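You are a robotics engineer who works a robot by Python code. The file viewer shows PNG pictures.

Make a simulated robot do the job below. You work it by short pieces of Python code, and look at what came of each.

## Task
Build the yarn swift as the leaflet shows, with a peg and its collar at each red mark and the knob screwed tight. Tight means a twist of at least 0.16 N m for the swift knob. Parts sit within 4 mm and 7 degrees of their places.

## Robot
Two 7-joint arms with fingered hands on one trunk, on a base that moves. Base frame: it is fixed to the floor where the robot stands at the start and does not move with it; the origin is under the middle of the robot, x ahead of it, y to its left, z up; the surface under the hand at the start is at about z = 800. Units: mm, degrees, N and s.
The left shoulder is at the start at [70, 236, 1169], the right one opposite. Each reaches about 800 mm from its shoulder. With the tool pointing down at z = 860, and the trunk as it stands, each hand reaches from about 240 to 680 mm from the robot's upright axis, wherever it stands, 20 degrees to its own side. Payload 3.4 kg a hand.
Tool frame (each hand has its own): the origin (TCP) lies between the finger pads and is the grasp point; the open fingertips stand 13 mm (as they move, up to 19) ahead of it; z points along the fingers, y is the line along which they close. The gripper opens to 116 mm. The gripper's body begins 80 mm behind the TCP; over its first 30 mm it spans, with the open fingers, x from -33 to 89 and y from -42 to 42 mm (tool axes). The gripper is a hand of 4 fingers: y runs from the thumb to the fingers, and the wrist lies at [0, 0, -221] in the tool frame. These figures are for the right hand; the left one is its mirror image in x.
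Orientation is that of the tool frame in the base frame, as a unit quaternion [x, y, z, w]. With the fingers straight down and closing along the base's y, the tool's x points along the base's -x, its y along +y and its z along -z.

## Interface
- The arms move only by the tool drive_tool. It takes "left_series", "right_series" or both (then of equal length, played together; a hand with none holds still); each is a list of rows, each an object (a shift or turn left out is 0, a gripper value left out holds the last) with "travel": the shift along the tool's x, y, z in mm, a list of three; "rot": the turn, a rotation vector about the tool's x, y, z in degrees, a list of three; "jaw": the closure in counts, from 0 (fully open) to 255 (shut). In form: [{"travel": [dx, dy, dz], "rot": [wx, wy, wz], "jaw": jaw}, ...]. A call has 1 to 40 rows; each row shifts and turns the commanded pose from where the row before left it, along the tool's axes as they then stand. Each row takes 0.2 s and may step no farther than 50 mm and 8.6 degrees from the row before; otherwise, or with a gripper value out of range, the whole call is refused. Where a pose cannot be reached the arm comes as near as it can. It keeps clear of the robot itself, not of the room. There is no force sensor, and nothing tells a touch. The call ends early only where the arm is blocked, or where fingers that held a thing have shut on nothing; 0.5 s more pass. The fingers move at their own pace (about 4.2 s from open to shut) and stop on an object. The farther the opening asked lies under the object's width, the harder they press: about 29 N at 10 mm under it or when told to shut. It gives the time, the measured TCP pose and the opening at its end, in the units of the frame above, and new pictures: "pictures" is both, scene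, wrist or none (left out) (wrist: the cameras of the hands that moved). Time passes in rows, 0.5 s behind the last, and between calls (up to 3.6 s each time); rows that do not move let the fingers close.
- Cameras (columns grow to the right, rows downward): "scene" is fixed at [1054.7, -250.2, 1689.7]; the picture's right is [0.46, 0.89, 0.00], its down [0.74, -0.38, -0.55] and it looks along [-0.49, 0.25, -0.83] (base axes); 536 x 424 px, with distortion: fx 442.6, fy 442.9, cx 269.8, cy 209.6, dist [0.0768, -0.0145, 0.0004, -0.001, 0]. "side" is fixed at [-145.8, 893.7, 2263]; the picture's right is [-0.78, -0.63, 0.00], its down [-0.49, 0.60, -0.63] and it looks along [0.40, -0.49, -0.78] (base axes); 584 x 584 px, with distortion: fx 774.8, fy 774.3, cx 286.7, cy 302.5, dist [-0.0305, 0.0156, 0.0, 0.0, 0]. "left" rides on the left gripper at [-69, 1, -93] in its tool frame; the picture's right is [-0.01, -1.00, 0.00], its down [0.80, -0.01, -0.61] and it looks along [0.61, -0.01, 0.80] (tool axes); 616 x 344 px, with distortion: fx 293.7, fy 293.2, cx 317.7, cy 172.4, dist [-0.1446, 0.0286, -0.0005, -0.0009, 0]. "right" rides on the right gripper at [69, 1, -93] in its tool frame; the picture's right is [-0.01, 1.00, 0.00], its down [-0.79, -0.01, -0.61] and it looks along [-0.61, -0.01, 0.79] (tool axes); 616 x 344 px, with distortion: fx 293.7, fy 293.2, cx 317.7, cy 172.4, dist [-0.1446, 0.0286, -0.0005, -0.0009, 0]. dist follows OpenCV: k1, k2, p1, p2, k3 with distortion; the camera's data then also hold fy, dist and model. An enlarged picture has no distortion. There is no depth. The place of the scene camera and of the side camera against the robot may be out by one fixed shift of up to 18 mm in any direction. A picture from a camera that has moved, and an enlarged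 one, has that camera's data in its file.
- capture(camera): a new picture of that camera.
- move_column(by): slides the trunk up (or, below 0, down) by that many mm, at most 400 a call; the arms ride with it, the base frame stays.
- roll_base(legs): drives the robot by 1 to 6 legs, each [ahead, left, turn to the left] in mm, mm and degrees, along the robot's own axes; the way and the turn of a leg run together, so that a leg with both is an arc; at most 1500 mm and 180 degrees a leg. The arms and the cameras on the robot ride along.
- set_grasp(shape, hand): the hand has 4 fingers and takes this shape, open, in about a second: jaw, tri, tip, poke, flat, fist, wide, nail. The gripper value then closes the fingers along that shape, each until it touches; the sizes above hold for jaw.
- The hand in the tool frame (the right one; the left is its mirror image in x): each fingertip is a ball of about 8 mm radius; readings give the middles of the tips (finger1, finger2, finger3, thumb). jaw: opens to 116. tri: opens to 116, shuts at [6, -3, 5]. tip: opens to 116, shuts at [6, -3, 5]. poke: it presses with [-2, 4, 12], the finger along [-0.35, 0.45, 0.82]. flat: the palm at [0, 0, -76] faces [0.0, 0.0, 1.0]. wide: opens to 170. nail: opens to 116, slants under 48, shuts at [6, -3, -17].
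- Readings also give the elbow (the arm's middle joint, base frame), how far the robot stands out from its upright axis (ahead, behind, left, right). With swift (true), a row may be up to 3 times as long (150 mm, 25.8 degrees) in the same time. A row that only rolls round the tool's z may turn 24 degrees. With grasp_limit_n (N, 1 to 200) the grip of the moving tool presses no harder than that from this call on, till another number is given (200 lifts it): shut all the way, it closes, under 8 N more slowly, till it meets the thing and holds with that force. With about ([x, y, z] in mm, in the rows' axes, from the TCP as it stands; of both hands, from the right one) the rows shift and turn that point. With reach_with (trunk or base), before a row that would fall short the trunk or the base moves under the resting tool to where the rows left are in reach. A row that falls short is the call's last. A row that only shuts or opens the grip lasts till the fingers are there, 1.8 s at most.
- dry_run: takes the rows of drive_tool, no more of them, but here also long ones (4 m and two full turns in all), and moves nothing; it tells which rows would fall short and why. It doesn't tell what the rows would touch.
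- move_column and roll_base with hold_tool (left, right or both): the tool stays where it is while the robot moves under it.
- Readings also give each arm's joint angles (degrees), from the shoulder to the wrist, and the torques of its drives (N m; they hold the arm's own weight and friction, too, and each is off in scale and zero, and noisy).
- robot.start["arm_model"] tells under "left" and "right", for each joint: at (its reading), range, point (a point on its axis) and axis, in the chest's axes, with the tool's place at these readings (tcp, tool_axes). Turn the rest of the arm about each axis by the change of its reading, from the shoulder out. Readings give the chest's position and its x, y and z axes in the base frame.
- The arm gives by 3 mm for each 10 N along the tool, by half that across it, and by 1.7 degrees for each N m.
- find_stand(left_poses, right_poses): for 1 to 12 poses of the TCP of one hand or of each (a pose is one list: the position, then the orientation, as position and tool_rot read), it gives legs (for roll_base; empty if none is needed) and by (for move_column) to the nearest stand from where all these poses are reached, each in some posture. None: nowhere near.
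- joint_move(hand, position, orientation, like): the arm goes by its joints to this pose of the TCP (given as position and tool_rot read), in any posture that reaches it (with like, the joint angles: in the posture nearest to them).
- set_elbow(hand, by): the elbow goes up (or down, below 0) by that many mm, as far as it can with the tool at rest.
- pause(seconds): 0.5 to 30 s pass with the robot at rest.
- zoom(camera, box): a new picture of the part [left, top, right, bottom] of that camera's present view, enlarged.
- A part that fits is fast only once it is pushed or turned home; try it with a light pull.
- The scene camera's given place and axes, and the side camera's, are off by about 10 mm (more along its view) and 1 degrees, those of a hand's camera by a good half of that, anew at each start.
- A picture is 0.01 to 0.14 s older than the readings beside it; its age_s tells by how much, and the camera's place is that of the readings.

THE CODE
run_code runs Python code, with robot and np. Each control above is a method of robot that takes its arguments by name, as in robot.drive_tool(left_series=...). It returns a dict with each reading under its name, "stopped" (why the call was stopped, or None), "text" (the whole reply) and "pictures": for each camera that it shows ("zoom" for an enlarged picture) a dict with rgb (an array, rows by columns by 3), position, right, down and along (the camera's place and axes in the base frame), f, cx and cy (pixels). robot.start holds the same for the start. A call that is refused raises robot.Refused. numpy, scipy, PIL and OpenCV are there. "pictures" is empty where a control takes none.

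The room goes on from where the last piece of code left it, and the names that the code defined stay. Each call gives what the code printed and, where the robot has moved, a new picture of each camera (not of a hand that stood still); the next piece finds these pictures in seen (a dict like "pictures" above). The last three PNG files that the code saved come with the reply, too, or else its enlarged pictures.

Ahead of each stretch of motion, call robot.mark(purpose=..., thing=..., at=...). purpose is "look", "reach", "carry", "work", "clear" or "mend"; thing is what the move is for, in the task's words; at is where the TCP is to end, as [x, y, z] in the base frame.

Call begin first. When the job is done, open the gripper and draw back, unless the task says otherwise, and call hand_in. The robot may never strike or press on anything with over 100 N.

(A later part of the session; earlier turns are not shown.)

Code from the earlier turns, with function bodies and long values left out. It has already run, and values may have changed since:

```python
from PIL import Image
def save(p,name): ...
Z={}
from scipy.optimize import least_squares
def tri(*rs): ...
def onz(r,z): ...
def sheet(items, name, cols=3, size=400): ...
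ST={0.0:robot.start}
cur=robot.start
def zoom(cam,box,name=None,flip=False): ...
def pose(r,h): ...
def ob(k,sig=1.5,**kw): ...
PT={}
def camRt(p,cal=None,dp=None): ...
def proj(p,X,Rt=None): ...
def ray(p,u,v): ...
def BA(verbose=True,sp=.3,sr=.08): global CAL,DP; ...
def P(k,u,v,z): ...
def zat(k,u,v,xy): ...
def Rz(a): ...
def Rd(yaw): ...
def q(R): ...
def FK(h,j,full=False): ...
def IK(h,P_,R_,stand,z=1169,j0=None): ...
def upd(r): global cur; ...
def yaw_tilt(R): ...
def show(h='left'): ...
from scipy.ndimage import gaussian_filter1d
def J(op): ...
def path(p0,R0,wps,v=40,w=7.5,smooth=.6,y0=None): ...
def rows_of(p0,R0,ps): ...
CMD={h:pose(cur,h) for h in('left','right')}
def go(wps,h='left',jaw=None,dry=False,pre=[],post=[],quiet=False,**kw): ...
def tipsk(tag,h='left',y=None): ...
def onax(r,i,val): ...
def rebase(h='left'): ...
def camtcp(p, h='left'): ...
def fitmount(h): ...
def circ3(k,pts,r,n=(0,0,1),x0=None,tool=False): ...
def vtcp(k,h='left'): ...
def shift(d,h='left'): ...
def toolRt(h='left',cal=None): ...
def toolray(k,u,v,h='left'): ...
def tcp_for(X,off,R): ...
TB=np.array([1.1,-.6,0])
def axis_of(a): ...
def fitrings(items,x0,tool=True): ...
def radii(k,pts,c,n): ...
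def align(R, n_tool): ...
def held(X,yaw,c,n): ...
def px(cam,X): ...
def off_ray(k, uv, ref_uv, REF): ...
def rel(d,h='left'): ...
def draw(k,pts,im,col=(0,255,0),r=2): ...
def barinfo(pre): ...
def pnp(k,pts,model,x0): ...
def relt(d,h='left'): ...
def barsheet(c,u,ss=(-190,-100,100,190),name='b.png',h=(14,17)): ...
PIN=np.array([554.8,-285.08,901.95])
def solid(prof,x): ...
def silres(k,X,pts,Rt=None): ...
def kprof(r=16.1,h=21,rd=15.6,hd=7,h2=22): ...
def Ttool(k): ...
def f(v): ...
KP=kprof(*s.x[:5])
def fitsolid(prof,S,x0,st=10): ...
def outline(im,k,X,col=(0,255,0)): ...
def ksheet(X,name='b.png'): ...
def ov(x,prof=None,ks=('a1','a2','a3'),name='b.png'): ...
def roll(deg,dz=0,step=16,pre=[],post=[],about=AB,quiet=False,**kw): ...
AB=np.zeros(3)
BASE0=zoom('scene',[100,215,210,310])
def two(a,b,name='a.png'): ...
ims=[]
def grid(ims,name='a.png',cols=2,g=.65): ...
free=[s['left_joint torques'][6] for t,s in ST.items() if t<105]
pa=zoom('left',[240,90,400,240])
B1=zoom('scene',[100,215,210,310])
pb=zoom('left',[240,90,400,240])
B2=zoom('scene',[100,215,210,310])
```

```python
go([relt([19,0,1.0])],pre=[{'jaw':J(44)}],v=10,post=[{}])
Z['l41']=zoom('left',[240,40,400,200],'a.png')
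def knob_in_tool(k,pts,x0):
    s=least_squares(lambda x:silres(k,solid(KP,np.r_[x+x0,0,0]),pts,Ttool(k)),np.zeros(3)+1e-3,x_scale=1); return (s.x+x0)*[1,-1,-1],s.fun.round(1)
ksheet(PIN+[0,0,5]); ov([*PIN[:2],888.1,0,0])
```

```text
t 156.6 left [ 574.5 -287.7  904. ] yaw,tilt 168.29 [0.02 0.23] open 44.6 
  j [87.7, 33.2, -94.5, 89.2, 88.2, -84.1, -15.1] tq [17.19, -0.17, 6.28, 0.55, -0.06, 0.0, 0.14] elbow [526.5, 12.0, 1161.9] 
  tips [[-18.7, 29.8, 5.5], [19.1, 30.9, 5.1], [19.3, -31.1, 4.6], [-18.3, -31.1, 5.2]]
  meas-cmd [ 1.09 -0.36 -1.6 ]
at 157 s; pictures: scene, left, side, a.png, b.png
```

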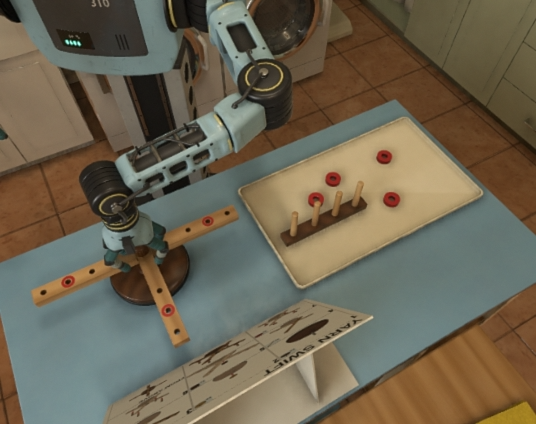

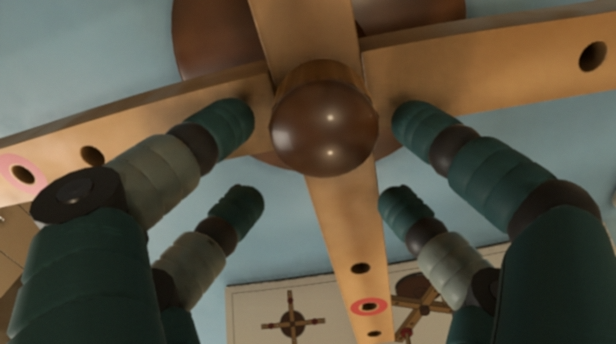

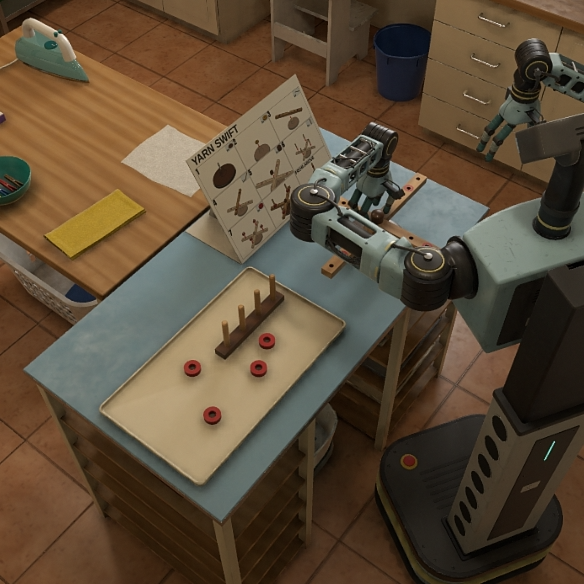

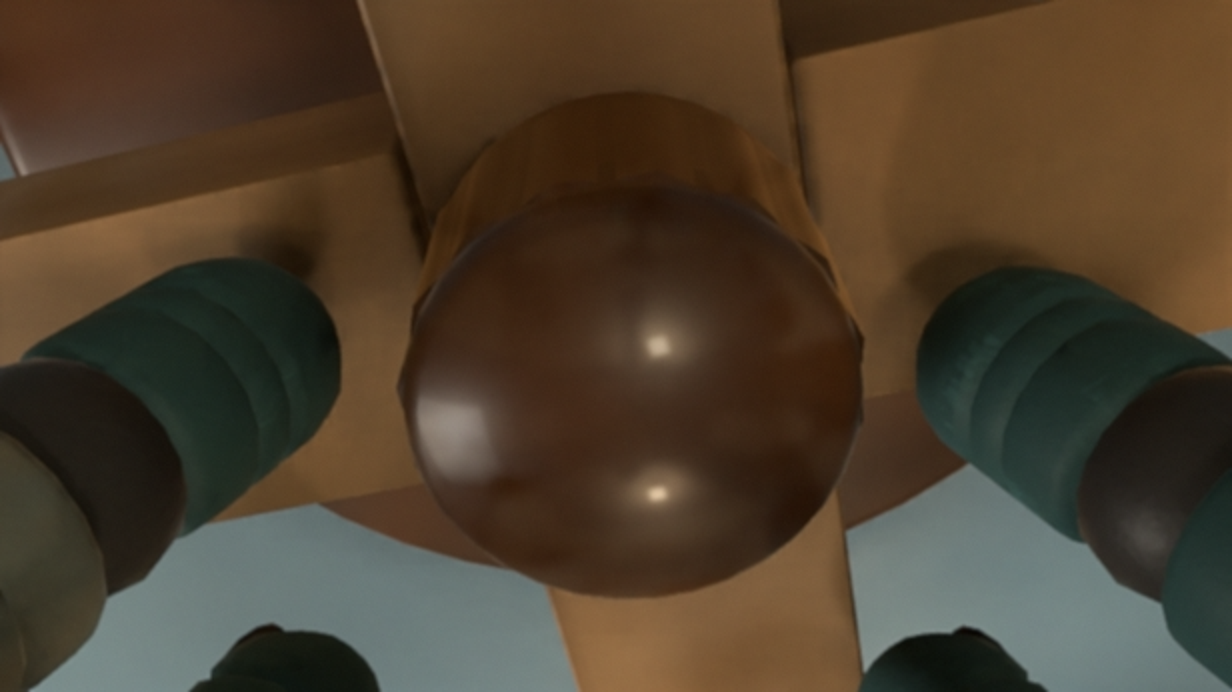

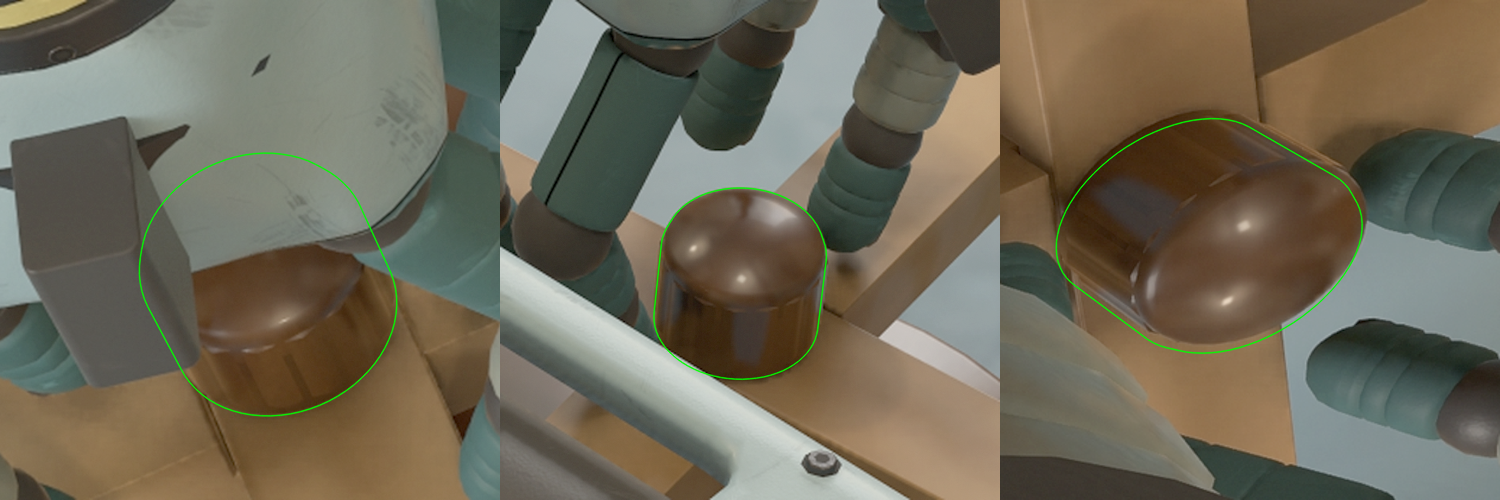

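```python
c,e=knob_in_tool('l41',[(630,92),(500,137),(440,215),(398,385),(430,495),(520,572),(630,597),(750,567),(838,485),(864,345),(815,220),(760,140)],np.array([-18,0,-16.])); print(c,c-TB,e)
c=c-TB; d=np.array([c[0]+19,c[1],-1.0]); print(d)
go([relt(d)],post=[{'jaw':255},{}],grasp_limit_n=22)
ims=[zoom('left',[240,40,400,200])['rgb']]; AB=np.array([-19,0,0.])
for i in range(3):
    roll(8,0,step=4,about=AB); print('lag',yaw_tilt(pose(cur,'left')[1])[0]-yaw_tilt(CMD['left'][1])[0])
    ims.append(zoom('left',[240,40,400,200])['rgb'])
    if cur['left_joint torques'][6]<-0.17: break
grid(ims)
B2=zoom('scene',[100,215,210,310]); grid([BASE0['rgb'],B2['rgb']],'b.png',2,.55)
```

```text
[-19.33  -0.7   14.44] [-20.43  -0.1   14.44] [-0.1 -0.1  0.1  0.2  0.2 -0.1 -0.2 -0.1  0.2  0.2 -0.  -0.1]
[-1.43 -0.1  -1.  ]
t 159.8 left [ 573.8 -287.5  902.8] yaw,tilt 168.07 [-0.09  0.24] open 18.4 
  j [87.7, 33.4, -94.5, 89.8, 88.0, -84.0, -15.0] tq [18.58, -1.28, 7.43, 0.62, 0.22, 0.15, 0.24] elbow [525.3, 18.5, 1155.9] 
  tips [[-18.9, 21.0, 3.6], [19.6, 5.7, 4.0], [18.8, -5.4, 2.7], [-19.0, -20.6, 3.3]]
  meas-cmd [ 1.77 -0.56 -3.8 ]
t 160.8 left [ 572.8 -290.4  904.6] yaw,tilt 160.44 [-0.26 -0.19] open 18.4 
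  j [87.5, 33.1, -94.2, 89.7, 87.8, -84.1, -22.4] tq [18.33, -1.43, 8.18, 1.79, 0.3, 0.15, 0.06] elbow [525.0, 12.9, 1157.2] 
  tips [[-18.9, 21.0, 3.6], [19.6, 5.7, 4.0], [18.8, -5.4, 2.7], [-20.4, -20.8, 3.9]]
  meas-cmd [ 1.5  -0.91 -2.  ]
lag 0.4399999999999977
t 161.8 left [ 571.6 -293.7  904.2] yaw,tilt 152.71 [-0.22  0.05] open 18.3 
  j [87.3, 32.6, -93.9, 89.2, 87.6, -84.2, -30.1] tq [17.59, -1.62, 7.42, 1.17, 0.15, 0.31, -0.02] elbow [523.3, 10.4, 1154.9] 
  tips [[-19.0, 19.5, 4.4], [19.6, 5.7, 4.0], [18.8, -5.4, 2.7], [-20.4, -20.8, 3.9]]
  meas-cmd [ 1.38 -1.79 -2.4 ]
lag 0.710000000000008
t 162.9 left [ 566.1 -293.5  904.8] yaw,tilt 144.25 [0. 0.] open 18.2 
  j [87.5, 32.0, -94.8, 89.2, 87.9, -83.8, -38.0] tq [18.8, -0.51, 7.88, -0.05, -0.45, 0.89, 0.12] elbow [525.0, 8.1, 1161.8] 
  tips [[-19.0, 19.5, 4.4], [19.6, 5.7, 4.0], [18.8, -5.4, 2.7], [-18.8, -20.4, 3.7]]
  meas-cmd [-2.71  0.66 -1.8 ]
lag 0.25
at 163 s; pictures: scene, left, side, a.png, b.png
```

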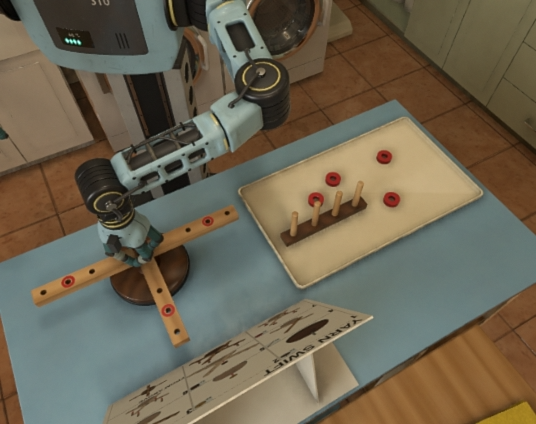

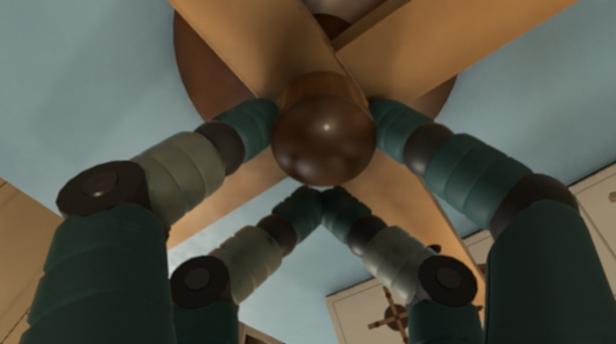

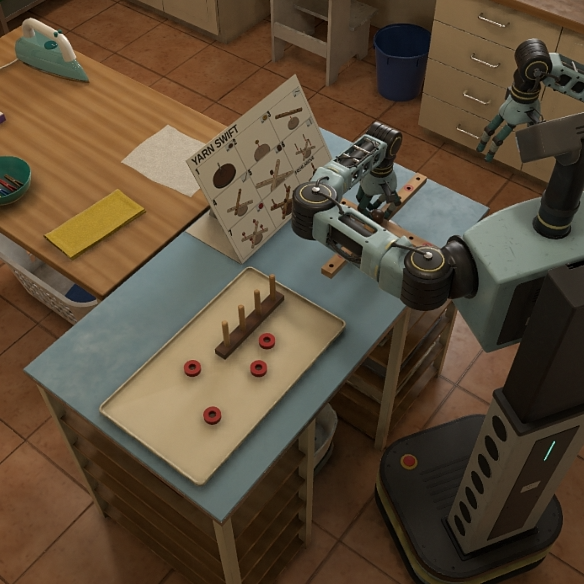

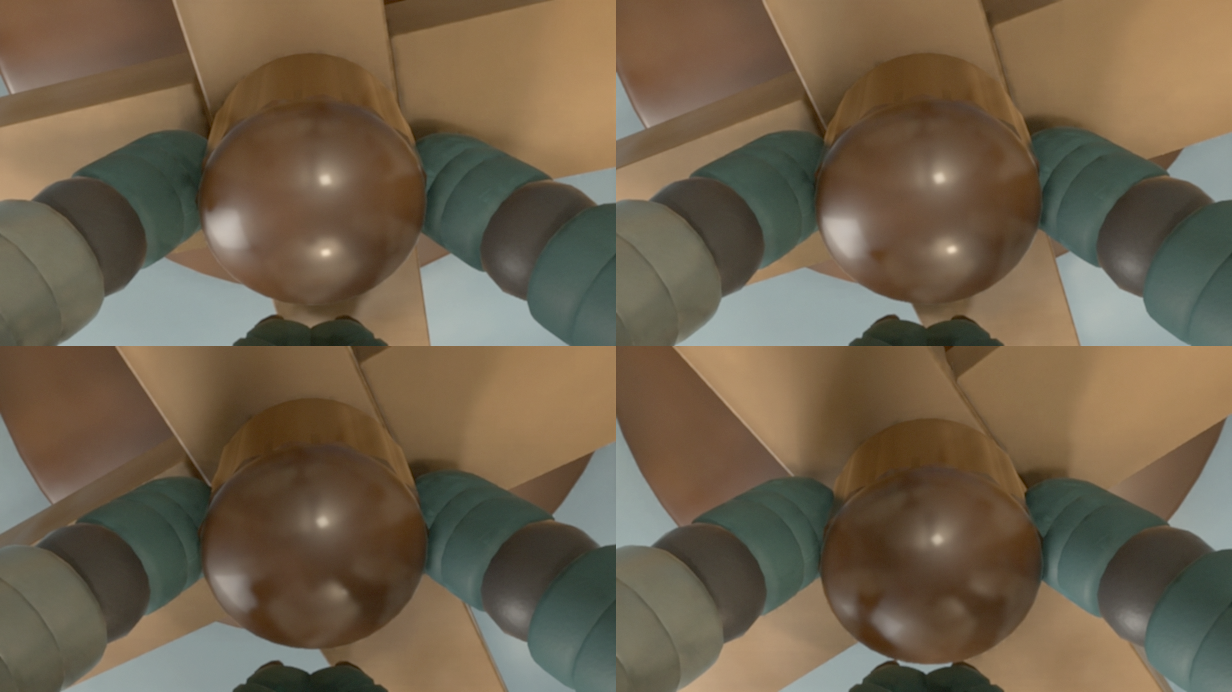

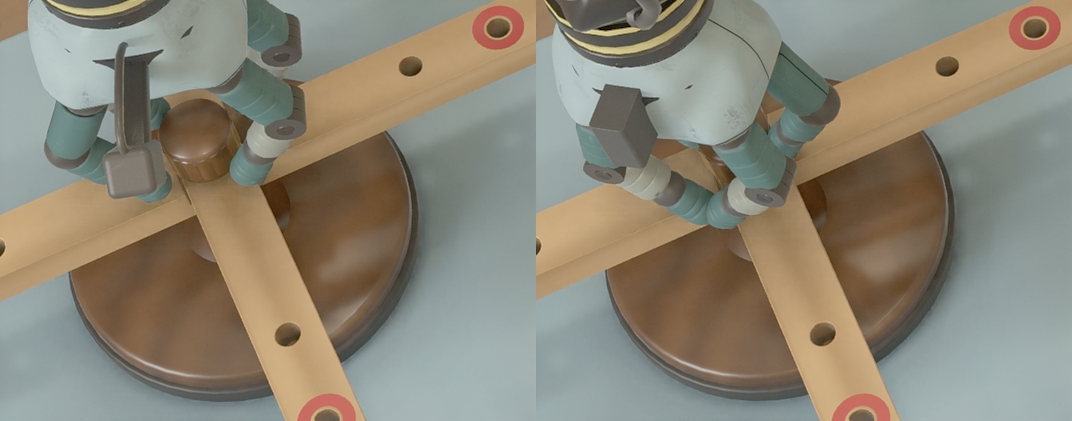

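```python
robot.mark(purpose='clear',thing='knob',at=list(rel([0,0,45])[0]))
go([],post=[{'jaw':J(44)}],quiet=True)
shift([0,-.5,-1.5])
YP=-75
def peg_tcp(n,z=866.): return tcp_for([*PT[n][:2],z],[-19,0,0],Rd(YP))
G=peg_tcp('p4')
robot.mark(purpose='reach',thing='peg',at=list(G))
go([rel([0,0,35])+(18,),([595,-20,965],-135),([G[0],G[1]-12,950],YP),([G[0],G[1],932],YP,15)],jaw={5:J(27)})
Z['l42']=zoom('left',[200,0,440,200],'a.png')
X3=np.array([554.5,-285.3,887.3])
def crosssheet(name='b.png',az0=2,dz=0):
    items=[]
    for cam,k,h in(('scene','e',14),('side','f',17)):
        for i in range(4): items.append((f'{k}{i}',cam,px(cam,X3+145*Rz(az0+90*i)[:,0]+[0,0,dz]),h))
        items.append((f'{k}4',cam,px(cam,X3+[0,0,12]),h))
    sheet(items,name,5,300)
crosssheet()
```

```text
t 170.8 left [615.7 215.4 930.5] yaw,tilt -74.89 [0. 0.] open 26.8 
  j [94.2, 112.4, -95.9, 102.2, 88.0, -88.2, 35.4] tq [1.9, -0.46, 6.42, 1.29, -0.03, 0.01, 0.19] elbow [319.9, 293.8, 1161.7] 
  tips [[-19.0, 21.6, 3.6], [18.8, 20.0, 4.6], [19.9, -21.6, 4.5], [-19.3, -21.2, 5.2]]
  meas-cmd [-1.34 -0.37 -1.5 ]
at 171 s; pictures: scene, left, side, a.png, b.png
```

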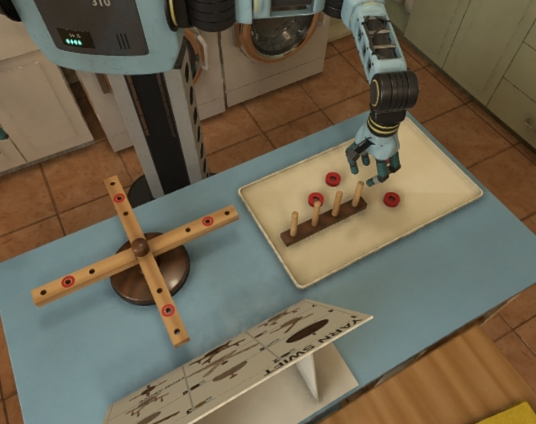

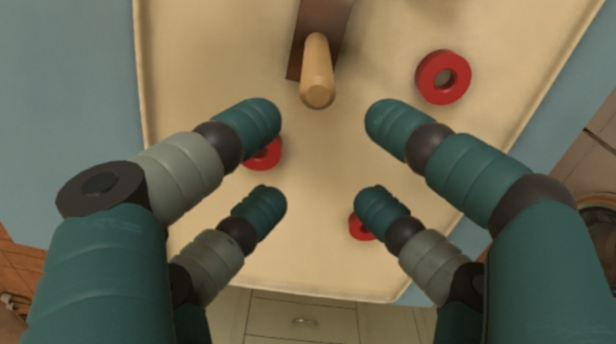

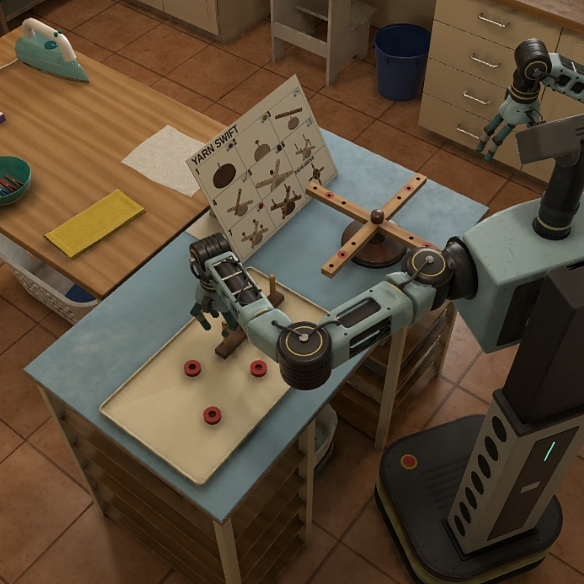

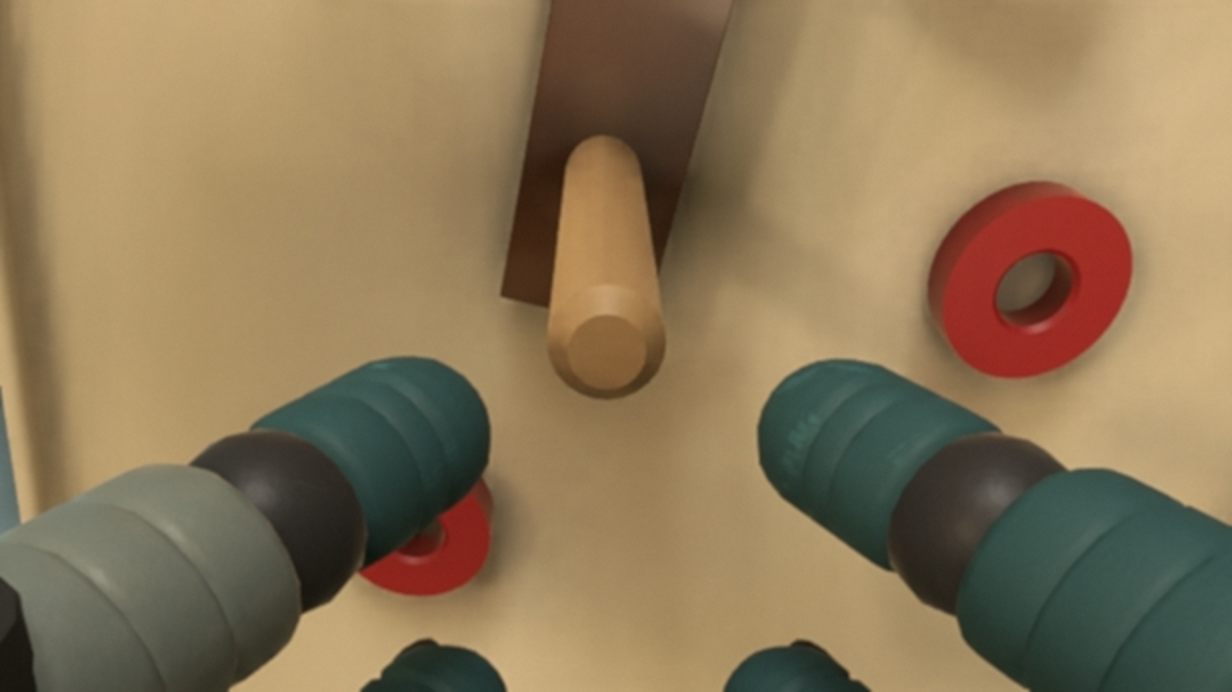

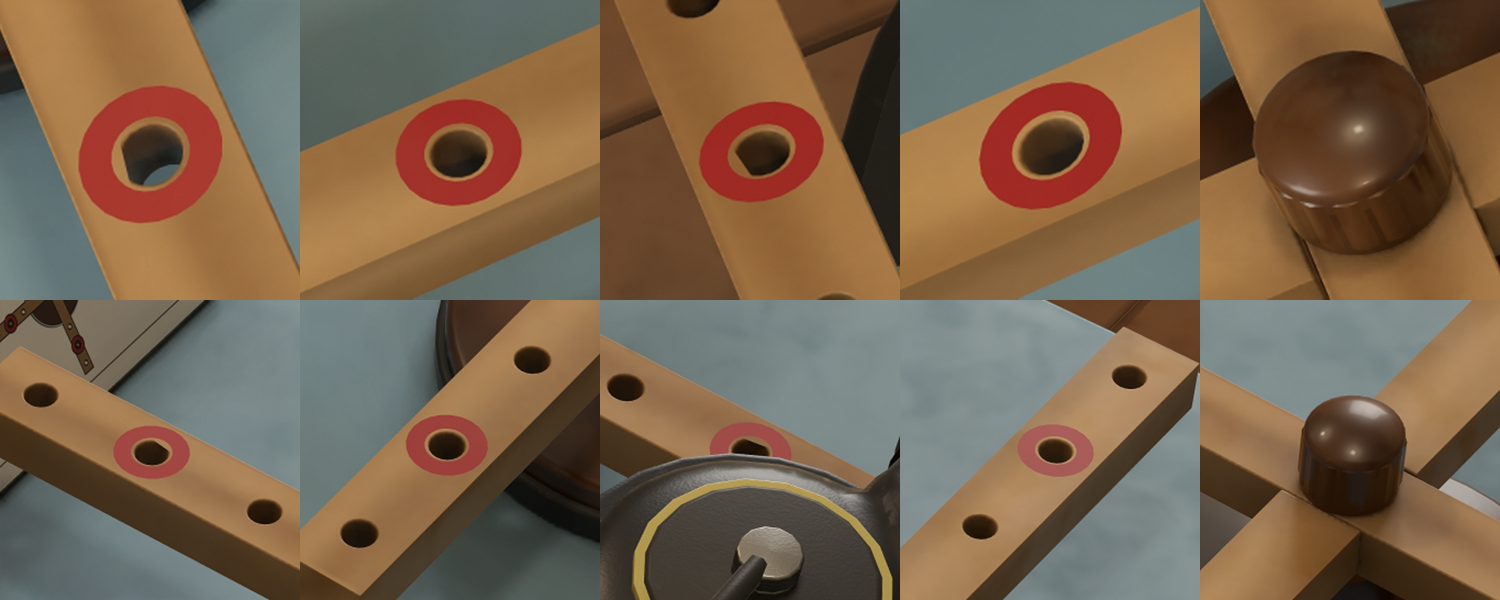

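```python
H=[tri(ray(f'e{i}',*a),ray(f'f{i}',*b))[0] for i,(a,b) in enumerate([((150.5,154.5),(151.5,452)),((458.5,152.5),(447,445)),((761.5,151.5),(750,448.5)),((1050.5,145.5),(1055.5,450.5))])]; print(np.array(H))
c=onax(toolray('l42',606,352),2,25.0); print(c,PT['p4'],circ3('l42',[(547,340),(665,342),(606,398),(606,285)],7,tool=True),onax(toolray('l42',603,135),2,109.7))
c=c-TB; d=np.array([c[0]+19,c[1],64.5]); print(d)
go([relt(d*[1,1,.25]),relt(d)],v=20,post=[{},{'jaw':255},{}],grasp_limit_n=22)
Z['l43']=zoom('left',[200,20,440,280],'a.png')
robot.mark(purpose='carry',thing='peg',at=list(tcp_for([*H[3][:2],932.5],[-19,0,0],Rd(YP))))
go([rel([0,0,28])],v=8)
Z['l44']=zoom('left',[200,20,440,280],'b.png')
X=PT['p4']-[0,0,30]
sheet([('a1','scene',px('scene',X),28),('a2','side',px('side',X),34)],'c.png',2,600)
```

```text
[[ 700.03 -280.45  886.89]
 [ 551.29 -139.5   887.46]
 [ 410.12 -288.71  888.35]
 [ 557.63 -430.17  886.95]]
[-18.51   1.02  25.  ] [621.96 197.42 905.97] (array([-18.4 ,   0.99,  27.81]), np.float64(0.02)) [-25.53   0.99 109.7 ]
[-0.61  1.62 64.5 ]
t 174.1 left [616.8 216.2 867. ] yaw,tilt -74.89 [0. 0.] open 5.7 
  j [90.2, 109.8, -104.4, 99.5, 87.5, -75.7, 35.4] tq [3.23, -0.15, 6.08, 0.76, -0.05, -0.01, 0.16] elbow [328.5, 290.9, 1162.2] 
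  tips [[-18.7, 13.8, 4.2], [18.7, 3.3, 3.2], [18.7, -5.3, 2.8], [-18.6, -9.4, 3.4]]
  meas-cmd [-1.96  0.59 -0.5 ]
t 175.5 left [617.3 214.9 892.7] yaw,tilt -74.89 [0. 0.] open 5.7 
  j [90.6, 110.9, -100.1, 100.8, 88.0, -80.4, 35.5] tq [3.22, -0.36, 6.29, 0.77, 0.05, -0.06, 0.15] elbow [324.1, 293.7, 1166.8] 
  tips [[-18.7, 13.8, 4.2], [18.7, 3.3, 3.2], [18.7, -5.3, 2.8], [-18.6, -9.4, 3.4]]
  meas-cmd [-1.46 -0.71 -2.8 ]
at 176 s; pictures: scene, left, side, a.png, b.png, c.png
```

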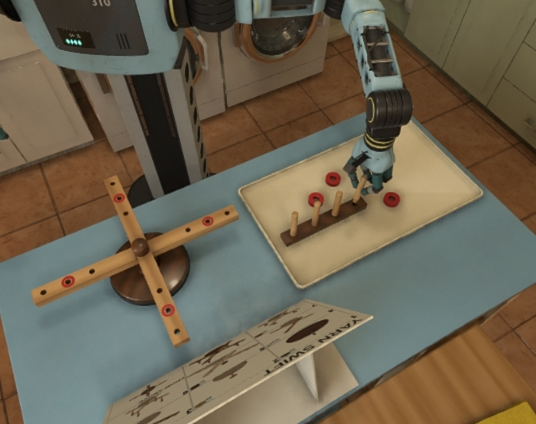

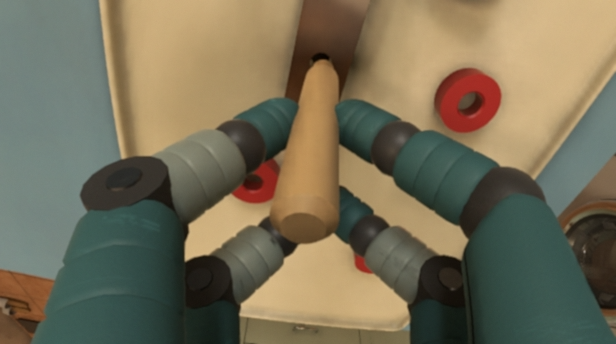

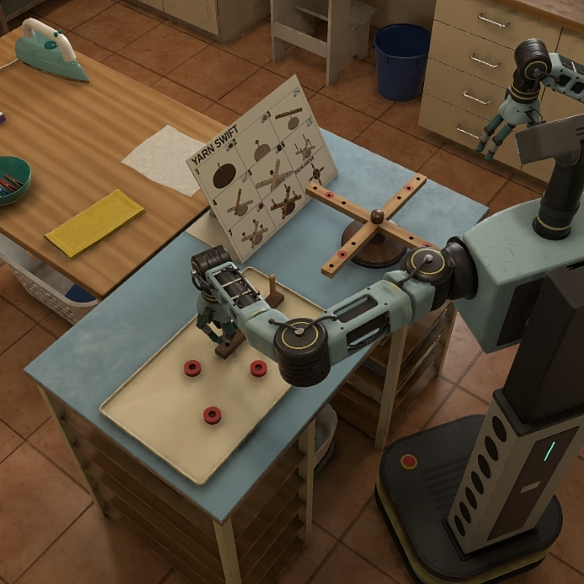

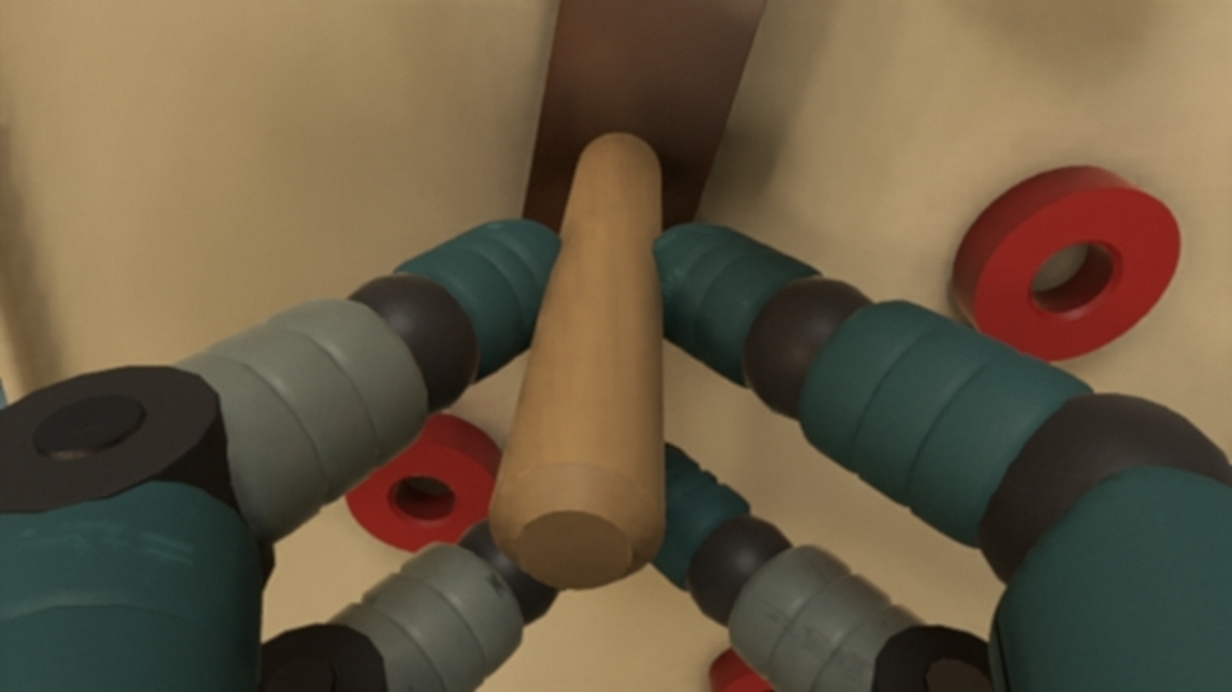

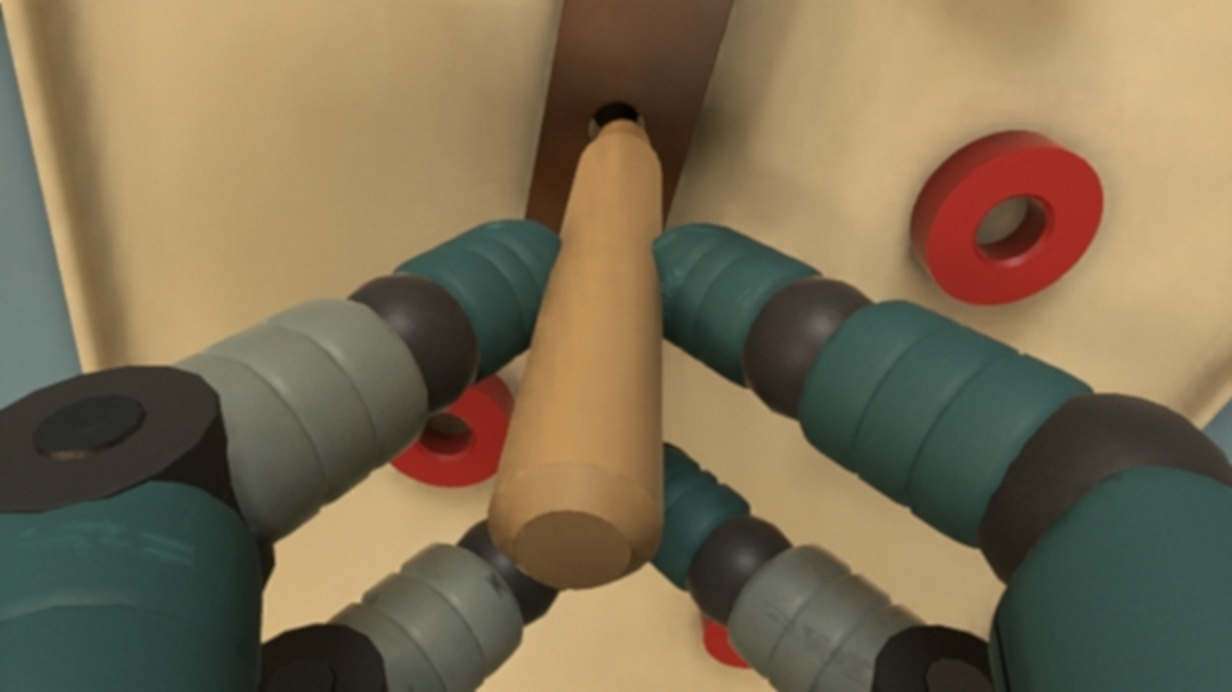

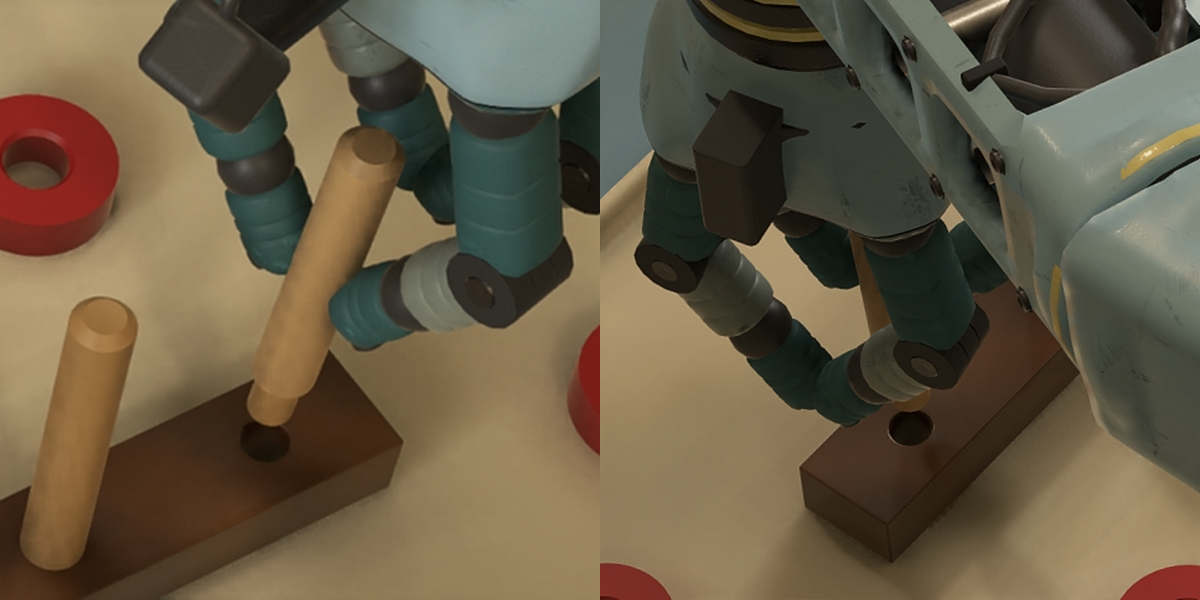

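```python
def pprof(tl=15,tr=5): return {'body':[(7,0),(7,82.2),(4.5,85)],'ten':[(tr-1,-tl),(tr,-tl+1),(tr,0)],'top':[(4.5,85)]}
FL=np.diag([1.,-1,-1])
def pegfit(obs,z0=45,free=False,verbose=True,tl=15,tr=5):
    """obs: (pic, part, pts). pose in the flipped tool frame (z up); outside cameras through the tool's reading"""
    def f(v):
        x=v[:5]+[-18,0,-z0,0,0]; pr=pprof(tl+v[8],tr+v[9]); r=[]
        for k,part,pts in obs:
            X=solid(pr['top'] if part=='topc' else pr[part],x); p=Z[k]
            if p['cam']=='left': Rt=Ttool(k)
            else:
                P_,R=pose(ST[p['t']],'left'); X=(X@FL-TB)@R.T+P_+v[5:8]; Rt=camRt(p)
            if part=='topc': c=X.mean(0); r.append((proj(p,c,Rt)-pts)*((c-Rt[1])@Rt[0][:,2])/p['f']/p['s']/.15)
            else: r.append(silres(k,X,pts,Rt)/(.12 if p['cam']=='left' else .25))
        return np.concatenate(r+[v[5:8]/1.0,v[8:10]/(5 if free else .05)])
    s=least_squares(f,np.zeros(10)+1e-3,x_scale=1,loss='soft_l1',f_scale=2); x=s.x[:5]+[-18,0,-z0,0,0]
    c=FL@x[:3]; n=-FL@axis_of(x[3:])
    if verbose: print('shoulder',c,'axis',n,'tilt',x[3:],'rest',s.x[5:],'\n sd',np.sqrt(np.diag(np.linalg.inv(s.jac.T@s.jac))),'\n res',s.fun.round(1))
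    return c,n
pc,pn=pegfit([('l44','body',[(580,162),(566,222),(535,335),(515,410),(497,480),(489,520),(520,570),(575,588),(630,571),(663,525),(664,430),(663,350),(662,220),(661,175),(620,132)]),('l44','ten',[(622,120),(600,135),(646,132)]),('l44','topc',(573,549)),
 ('a1','body',[(335,155),(258,358),(403,160),(315,378),(285,399)]),('a1','ten',[(247,403),(268,427),(293,412)]),('a1','topc',(376,146)),('a2','ten',[(912,412),(931,396)])],free=True)
```

```text
shoulder [-18.2   -1.18  43.36] axis [ 0.   -0.06  1.  ] tilt [ 3.72 -0.19] rest [ 0.74  1.09  0.66  0.71 -0.02] 
 sd [0.14 0.06 0.19 0.06 0.15 0.19 0.23 0.39 0.57 0.12] 
 res [ 0.8 -0.9  0.1  0.2 -0.2  0.2  3.4 -0.8 -0.7  0.3  1.4  0.7  0.1 -0.7  0.3 -0.4 -0.2 -0.5 -0.4  0.9 -1.2 -3.  -2.7 -1.6  0.1  0.1  0.6  0.2 -1.6  0.5 -0.2
  2.4  0.7  1.1  0.7  0.1 -0. ]
at 176 s; pictures: none, as the robot has not moved
```

```python
def ring_px(k,X,r=12,Rt=None,inner=False):
    """edge points of a red ring near X (3D, in the frame of Rt), found along radii"""
    p=Z[k]; im=p['rgb'].astype(float); red=(im[...,0]-im[...,1]*1.0)/(im.sum(-1)+10)-0.9*(im[...,1]-im[...,2])/(im.sum(-1)+10)
    from scipy.ndimage import map_coordinates,gaussian_filter
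    red=gaussian_filter(red,.7); out=[]; rr=np.linspace(r-4,r+4,81)
    for a in np.linspace(0,2*np.pi,90,endpoint=False):
        uv=proj(p,np.array(X)+rr[:,None]*[np.cos(a),np.sin(a),0],Rt); q_=(uv+.5)/p['s']-.5
        if q_.min()<1 or q_[:,0].max()>red.shape[1]-2 or q_[:,1].max()>red.shape[0]-2: continue
        v=map_coordinates(red,[q_[:,1],q_[:,0]],order=1); g=gaussian_filter1d(v,2,order=1); i=np.argmin(g)
        if 8<i<72: out.append((uv[i],v[i-8]-v[i+8]))
    c=np.array([o[1] for o in out]); return np.array([o[0] for o in out])[c>.55*np.percentile(c,85)]
def ring_plane(k,X,n=(0,0,1),tool=False,r=12):
    X=np.array(X,float); n=np.array(n,float)
    for it in range(2):
        pts=ring_px(k,X,r,toolRt() if tool else None)
        Q=np.array([o+d*np.dot(X-o,n)/np.dot(d,n) for o,d in [(toolray if tool else ray)(k,*uv) for uv in pts]])
        e1=np.cross([0,1,0],n); e1/=np.linalg.norm(e1); e2=np.cross(n,e1); q2=np.stack([(Q-X)@e1,(Q-X)@e2],1)
        s=least_squares(lambda v:np.linalg.norm(q2-v[:2],axis=1)-v[2],[0,0,r],loss='cauchy',f_scale=.15)
        X=X+e1*s.x[0]+e2*s.x[1]
    return X,round(s.x[2],2),len(pts),round(float(np.median(np.abs(s.fun))),2)
def peg_to(i,yaw=YP,zt=952):
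    h=H[i]; c=pc-TB; p0=CMD['left'][0]+CMD['left'][1]@c
    u=(h-p0)[:2]; u/=np.linalg.norm(u)
    return [held([*(p0[:2]+[-5,0]),min(zt,945)-8],YP,c,pn)+(28,),held([*(p0[:2]+u*70),zt],YP,c,pn),held([*(h[:2]-u*25),zt],yaw,c,pn),held([*h[:2],935],yaw,c,pn)+(25,),held([*h[:2],917.5],yaw,c,pn)+(10,)]
def hover_look(i,k):
    Z[k]=zoom('left',[265,10,375,130],'a.png'); X=H[i]+[0,0,15]
    sheet([('a1','scene',px('scene',X),18),('a2','side',px('side',X),20)],'c.png',2,550)
    P_,R=pose(cur,'left'); up=R.T@[0,0,-1]; Xt=R.T@(H[i]-P_)+TB
    for dz in(-1,0,1):
        c,r,n_,e=ring_plane(k,Xt+dz*up,up,True); tip=pc+16*pn
        print('ring in tool',c,r,n_,e,'-> hole minus tip (base)',R@(c-tip))
    print('peg axis in base',R@pn)
    try: print('scene ring',ring_plane('a1',H[i]),H[i])
    except Exception as e: print('no scene ring')
go(peg_to(3),smooth=1)
hover_look(3,'l45')
```

```text
t 181.5 left [ 551.8 -413.4  960.5] yaw,tilt -74.79 [ 0.95 -3.47] open 5.7 
  j [91.8, 5.3, -90.6, 61.0, 88.1, -90.9, 101.2] tq [18.92, 0.32, 5.18, 0.84, -0.07, 0.01, 0.15] elbow [485.1, -113.7, 1179.4] 
  tips [[-18.7, 12.8, 4.5], [18.7, 3.3, 3.2], [18.7, -5.3, 2.8], [-18.6, -9.4, 3.4]]
  meas-cmd [ 1.37 -1.43 -0.25]
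ring in tool [-14.87  -3.29  72.52] 12.34 64 0.02 -> hole minus tip (base) [ -1.09   3.1  -13.23]
ring in tool [-14.55  -3.33  73.52] 12.42 64 0.03 -> hole minus tip (base) [ -1.15   3.42 -14.23]
ring in tool [-14.25  -3.37  74.52] 12.5 64 0.04 -> hole minus tip (base) [ -1.21   3.71 -15.23]
peg axis in base [-0.  0. -1.]
scene ring (array([ 557.38, -430.28,  886.95]), np.float64(12.39), 77, 0.03) [ 557.63 -430.17  886.95]
at 181 s; pictures: scene, left, side, a.png, c.png
```

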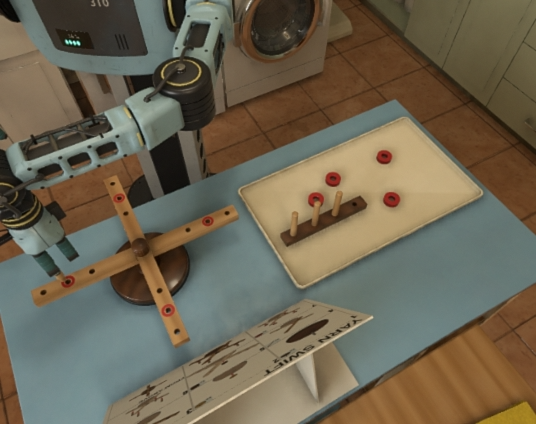

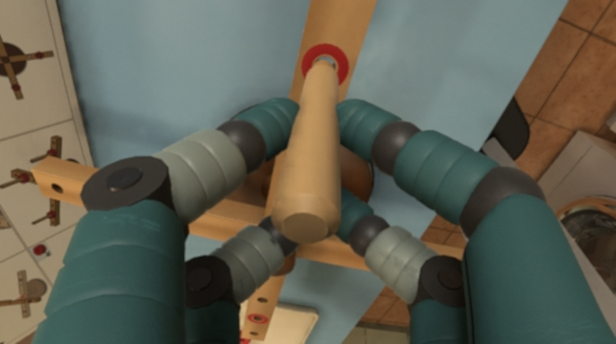

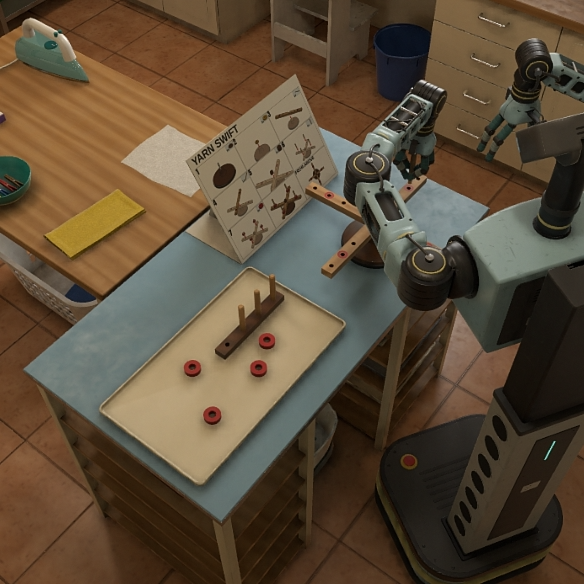

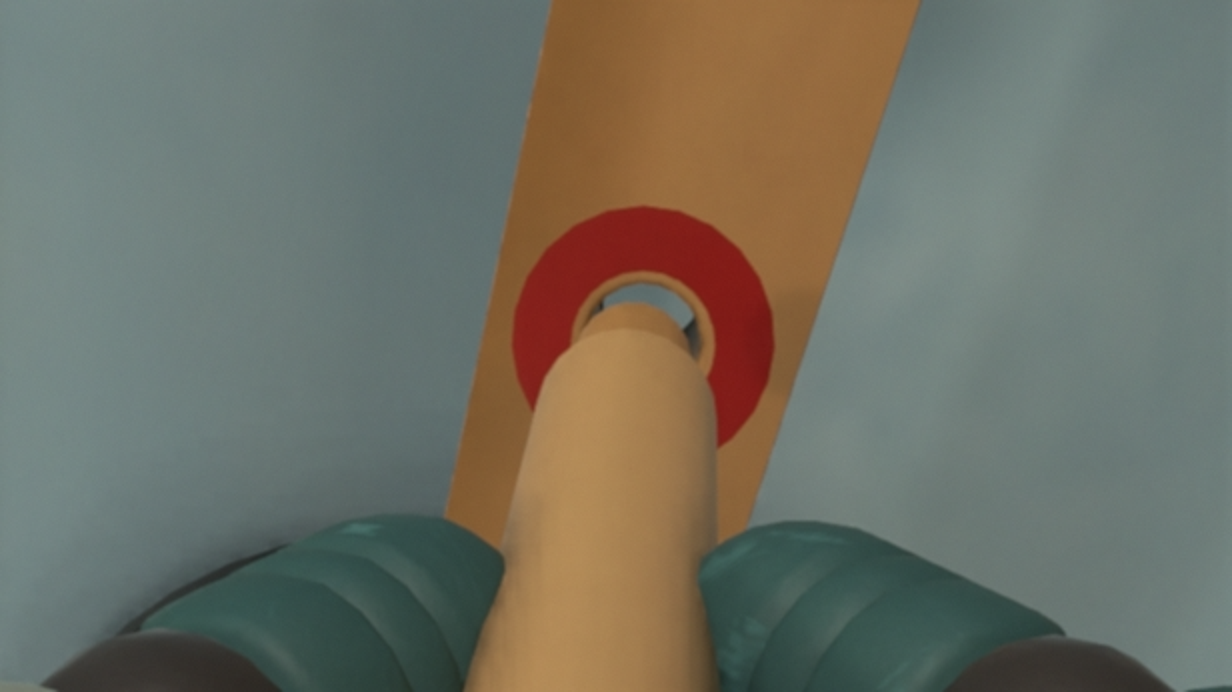

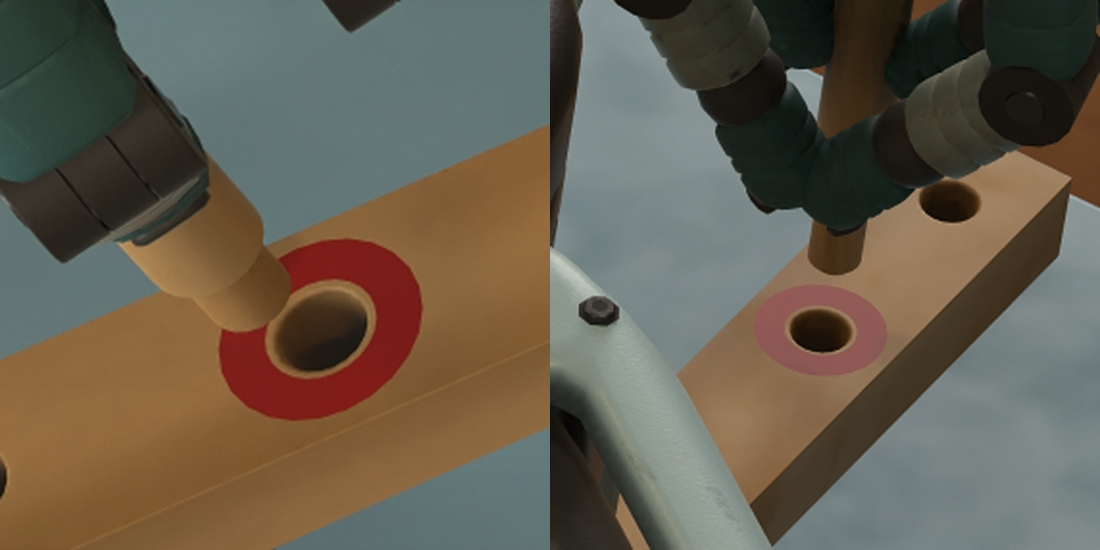

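```python
def tenfit(S,i,body={}):
    pr=pprof(15.7,5); x0=np.r_[H[i]+[0,0,30],0,0]
    s=least_squares(lambda v:np.concatenate([silres(k,solid(pr['ten'],x0+np.r_[v,0,0]),S[k]) for k in S]+[silres(k,solid(pr['body'],x0+np.r_[v,0,0]),body[k]) for k in body]),np.zeros(3)+1e-3,x_scale=1)
    print('shoulder',x0[:3]+s.x,s.fun.round(1)); return x0[:3]+s.x
x=tenfit({'a1':[(205,312),(222,328),(245,332),(275,318),(290,290),(278,262)],'a2':[(809,238),(809,260),(835,275),(861,262),(865,235)]},3,{'a1':[(130,258),(160,288),(195,297),(262,228),(230,180)]})
h=tri(ray('a1',321,329),ray('a2',821,330))[0]; print(h,h-x)
```

```text
shoulder [ 558.98 -433.5   917.63] [ 0.  -0.1 -0.1 -0.2 -0.2 -0.1  0.3  0.3  0.4  0.  -0.2  0.1 -0.  -0.1 -0.2 -0.1]
[ 557.7 -430.1  887.2] [ -1.29   3.39 -30.43]
at 181 s; pictures: none, as the robot has not moved
```

```python
go([rel([-1.25,3.35,-7]),rel([-1.25,3.35,-20])],v=4)
hover_look(3,'l46')
```

```text
t 183.1 left [ 548.7 -408.4  940.2] yaw,tilt -75.05 [ 0.72 -3.58] open 4.6 
  j [89.9, 6.6, -91.3, 63.3, 86.7, -89.3, 102.2] tq [16.28, -0.08, 4.3, 0.94, -0.06, -0.04, 0.22] elbow [488.3, -107.3, 1168.9] 
  tips [[-18.7, 12.8, 4.5], [18.7, 3.3, 3.2], [18.7, -5.3, 2.8], [-19.2, -10.6, 3.9]]
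  meas-cmd [-0.48  0.22 -0.55]
ring in tool [-22.35  -1.32  52.41] 11.85 66 0.03 -> hole minus tip (base) [ 1.52 -3.91  6.99]
ring in tool [-22.06  -1.35  53.4 ] 11.94 66 0.02 -> hole minus tip (base) [ 1.47 -3.62  5.99]
ring in tool [-21.76  -1.37  54.4 ] 12.03 66 0.02 -> hole minus tip (base) [ 1.44 -3.33  4.99]
peg axis in base [-0. -0. -1.]
scene ring (array([ 560.64, -429.92,  886.95]), np.float64(12.28), 71, 0.08) [ 557.63 -430.17  886.95]
at 183 s; pictures: scene, left, side, a.png, c.png
```

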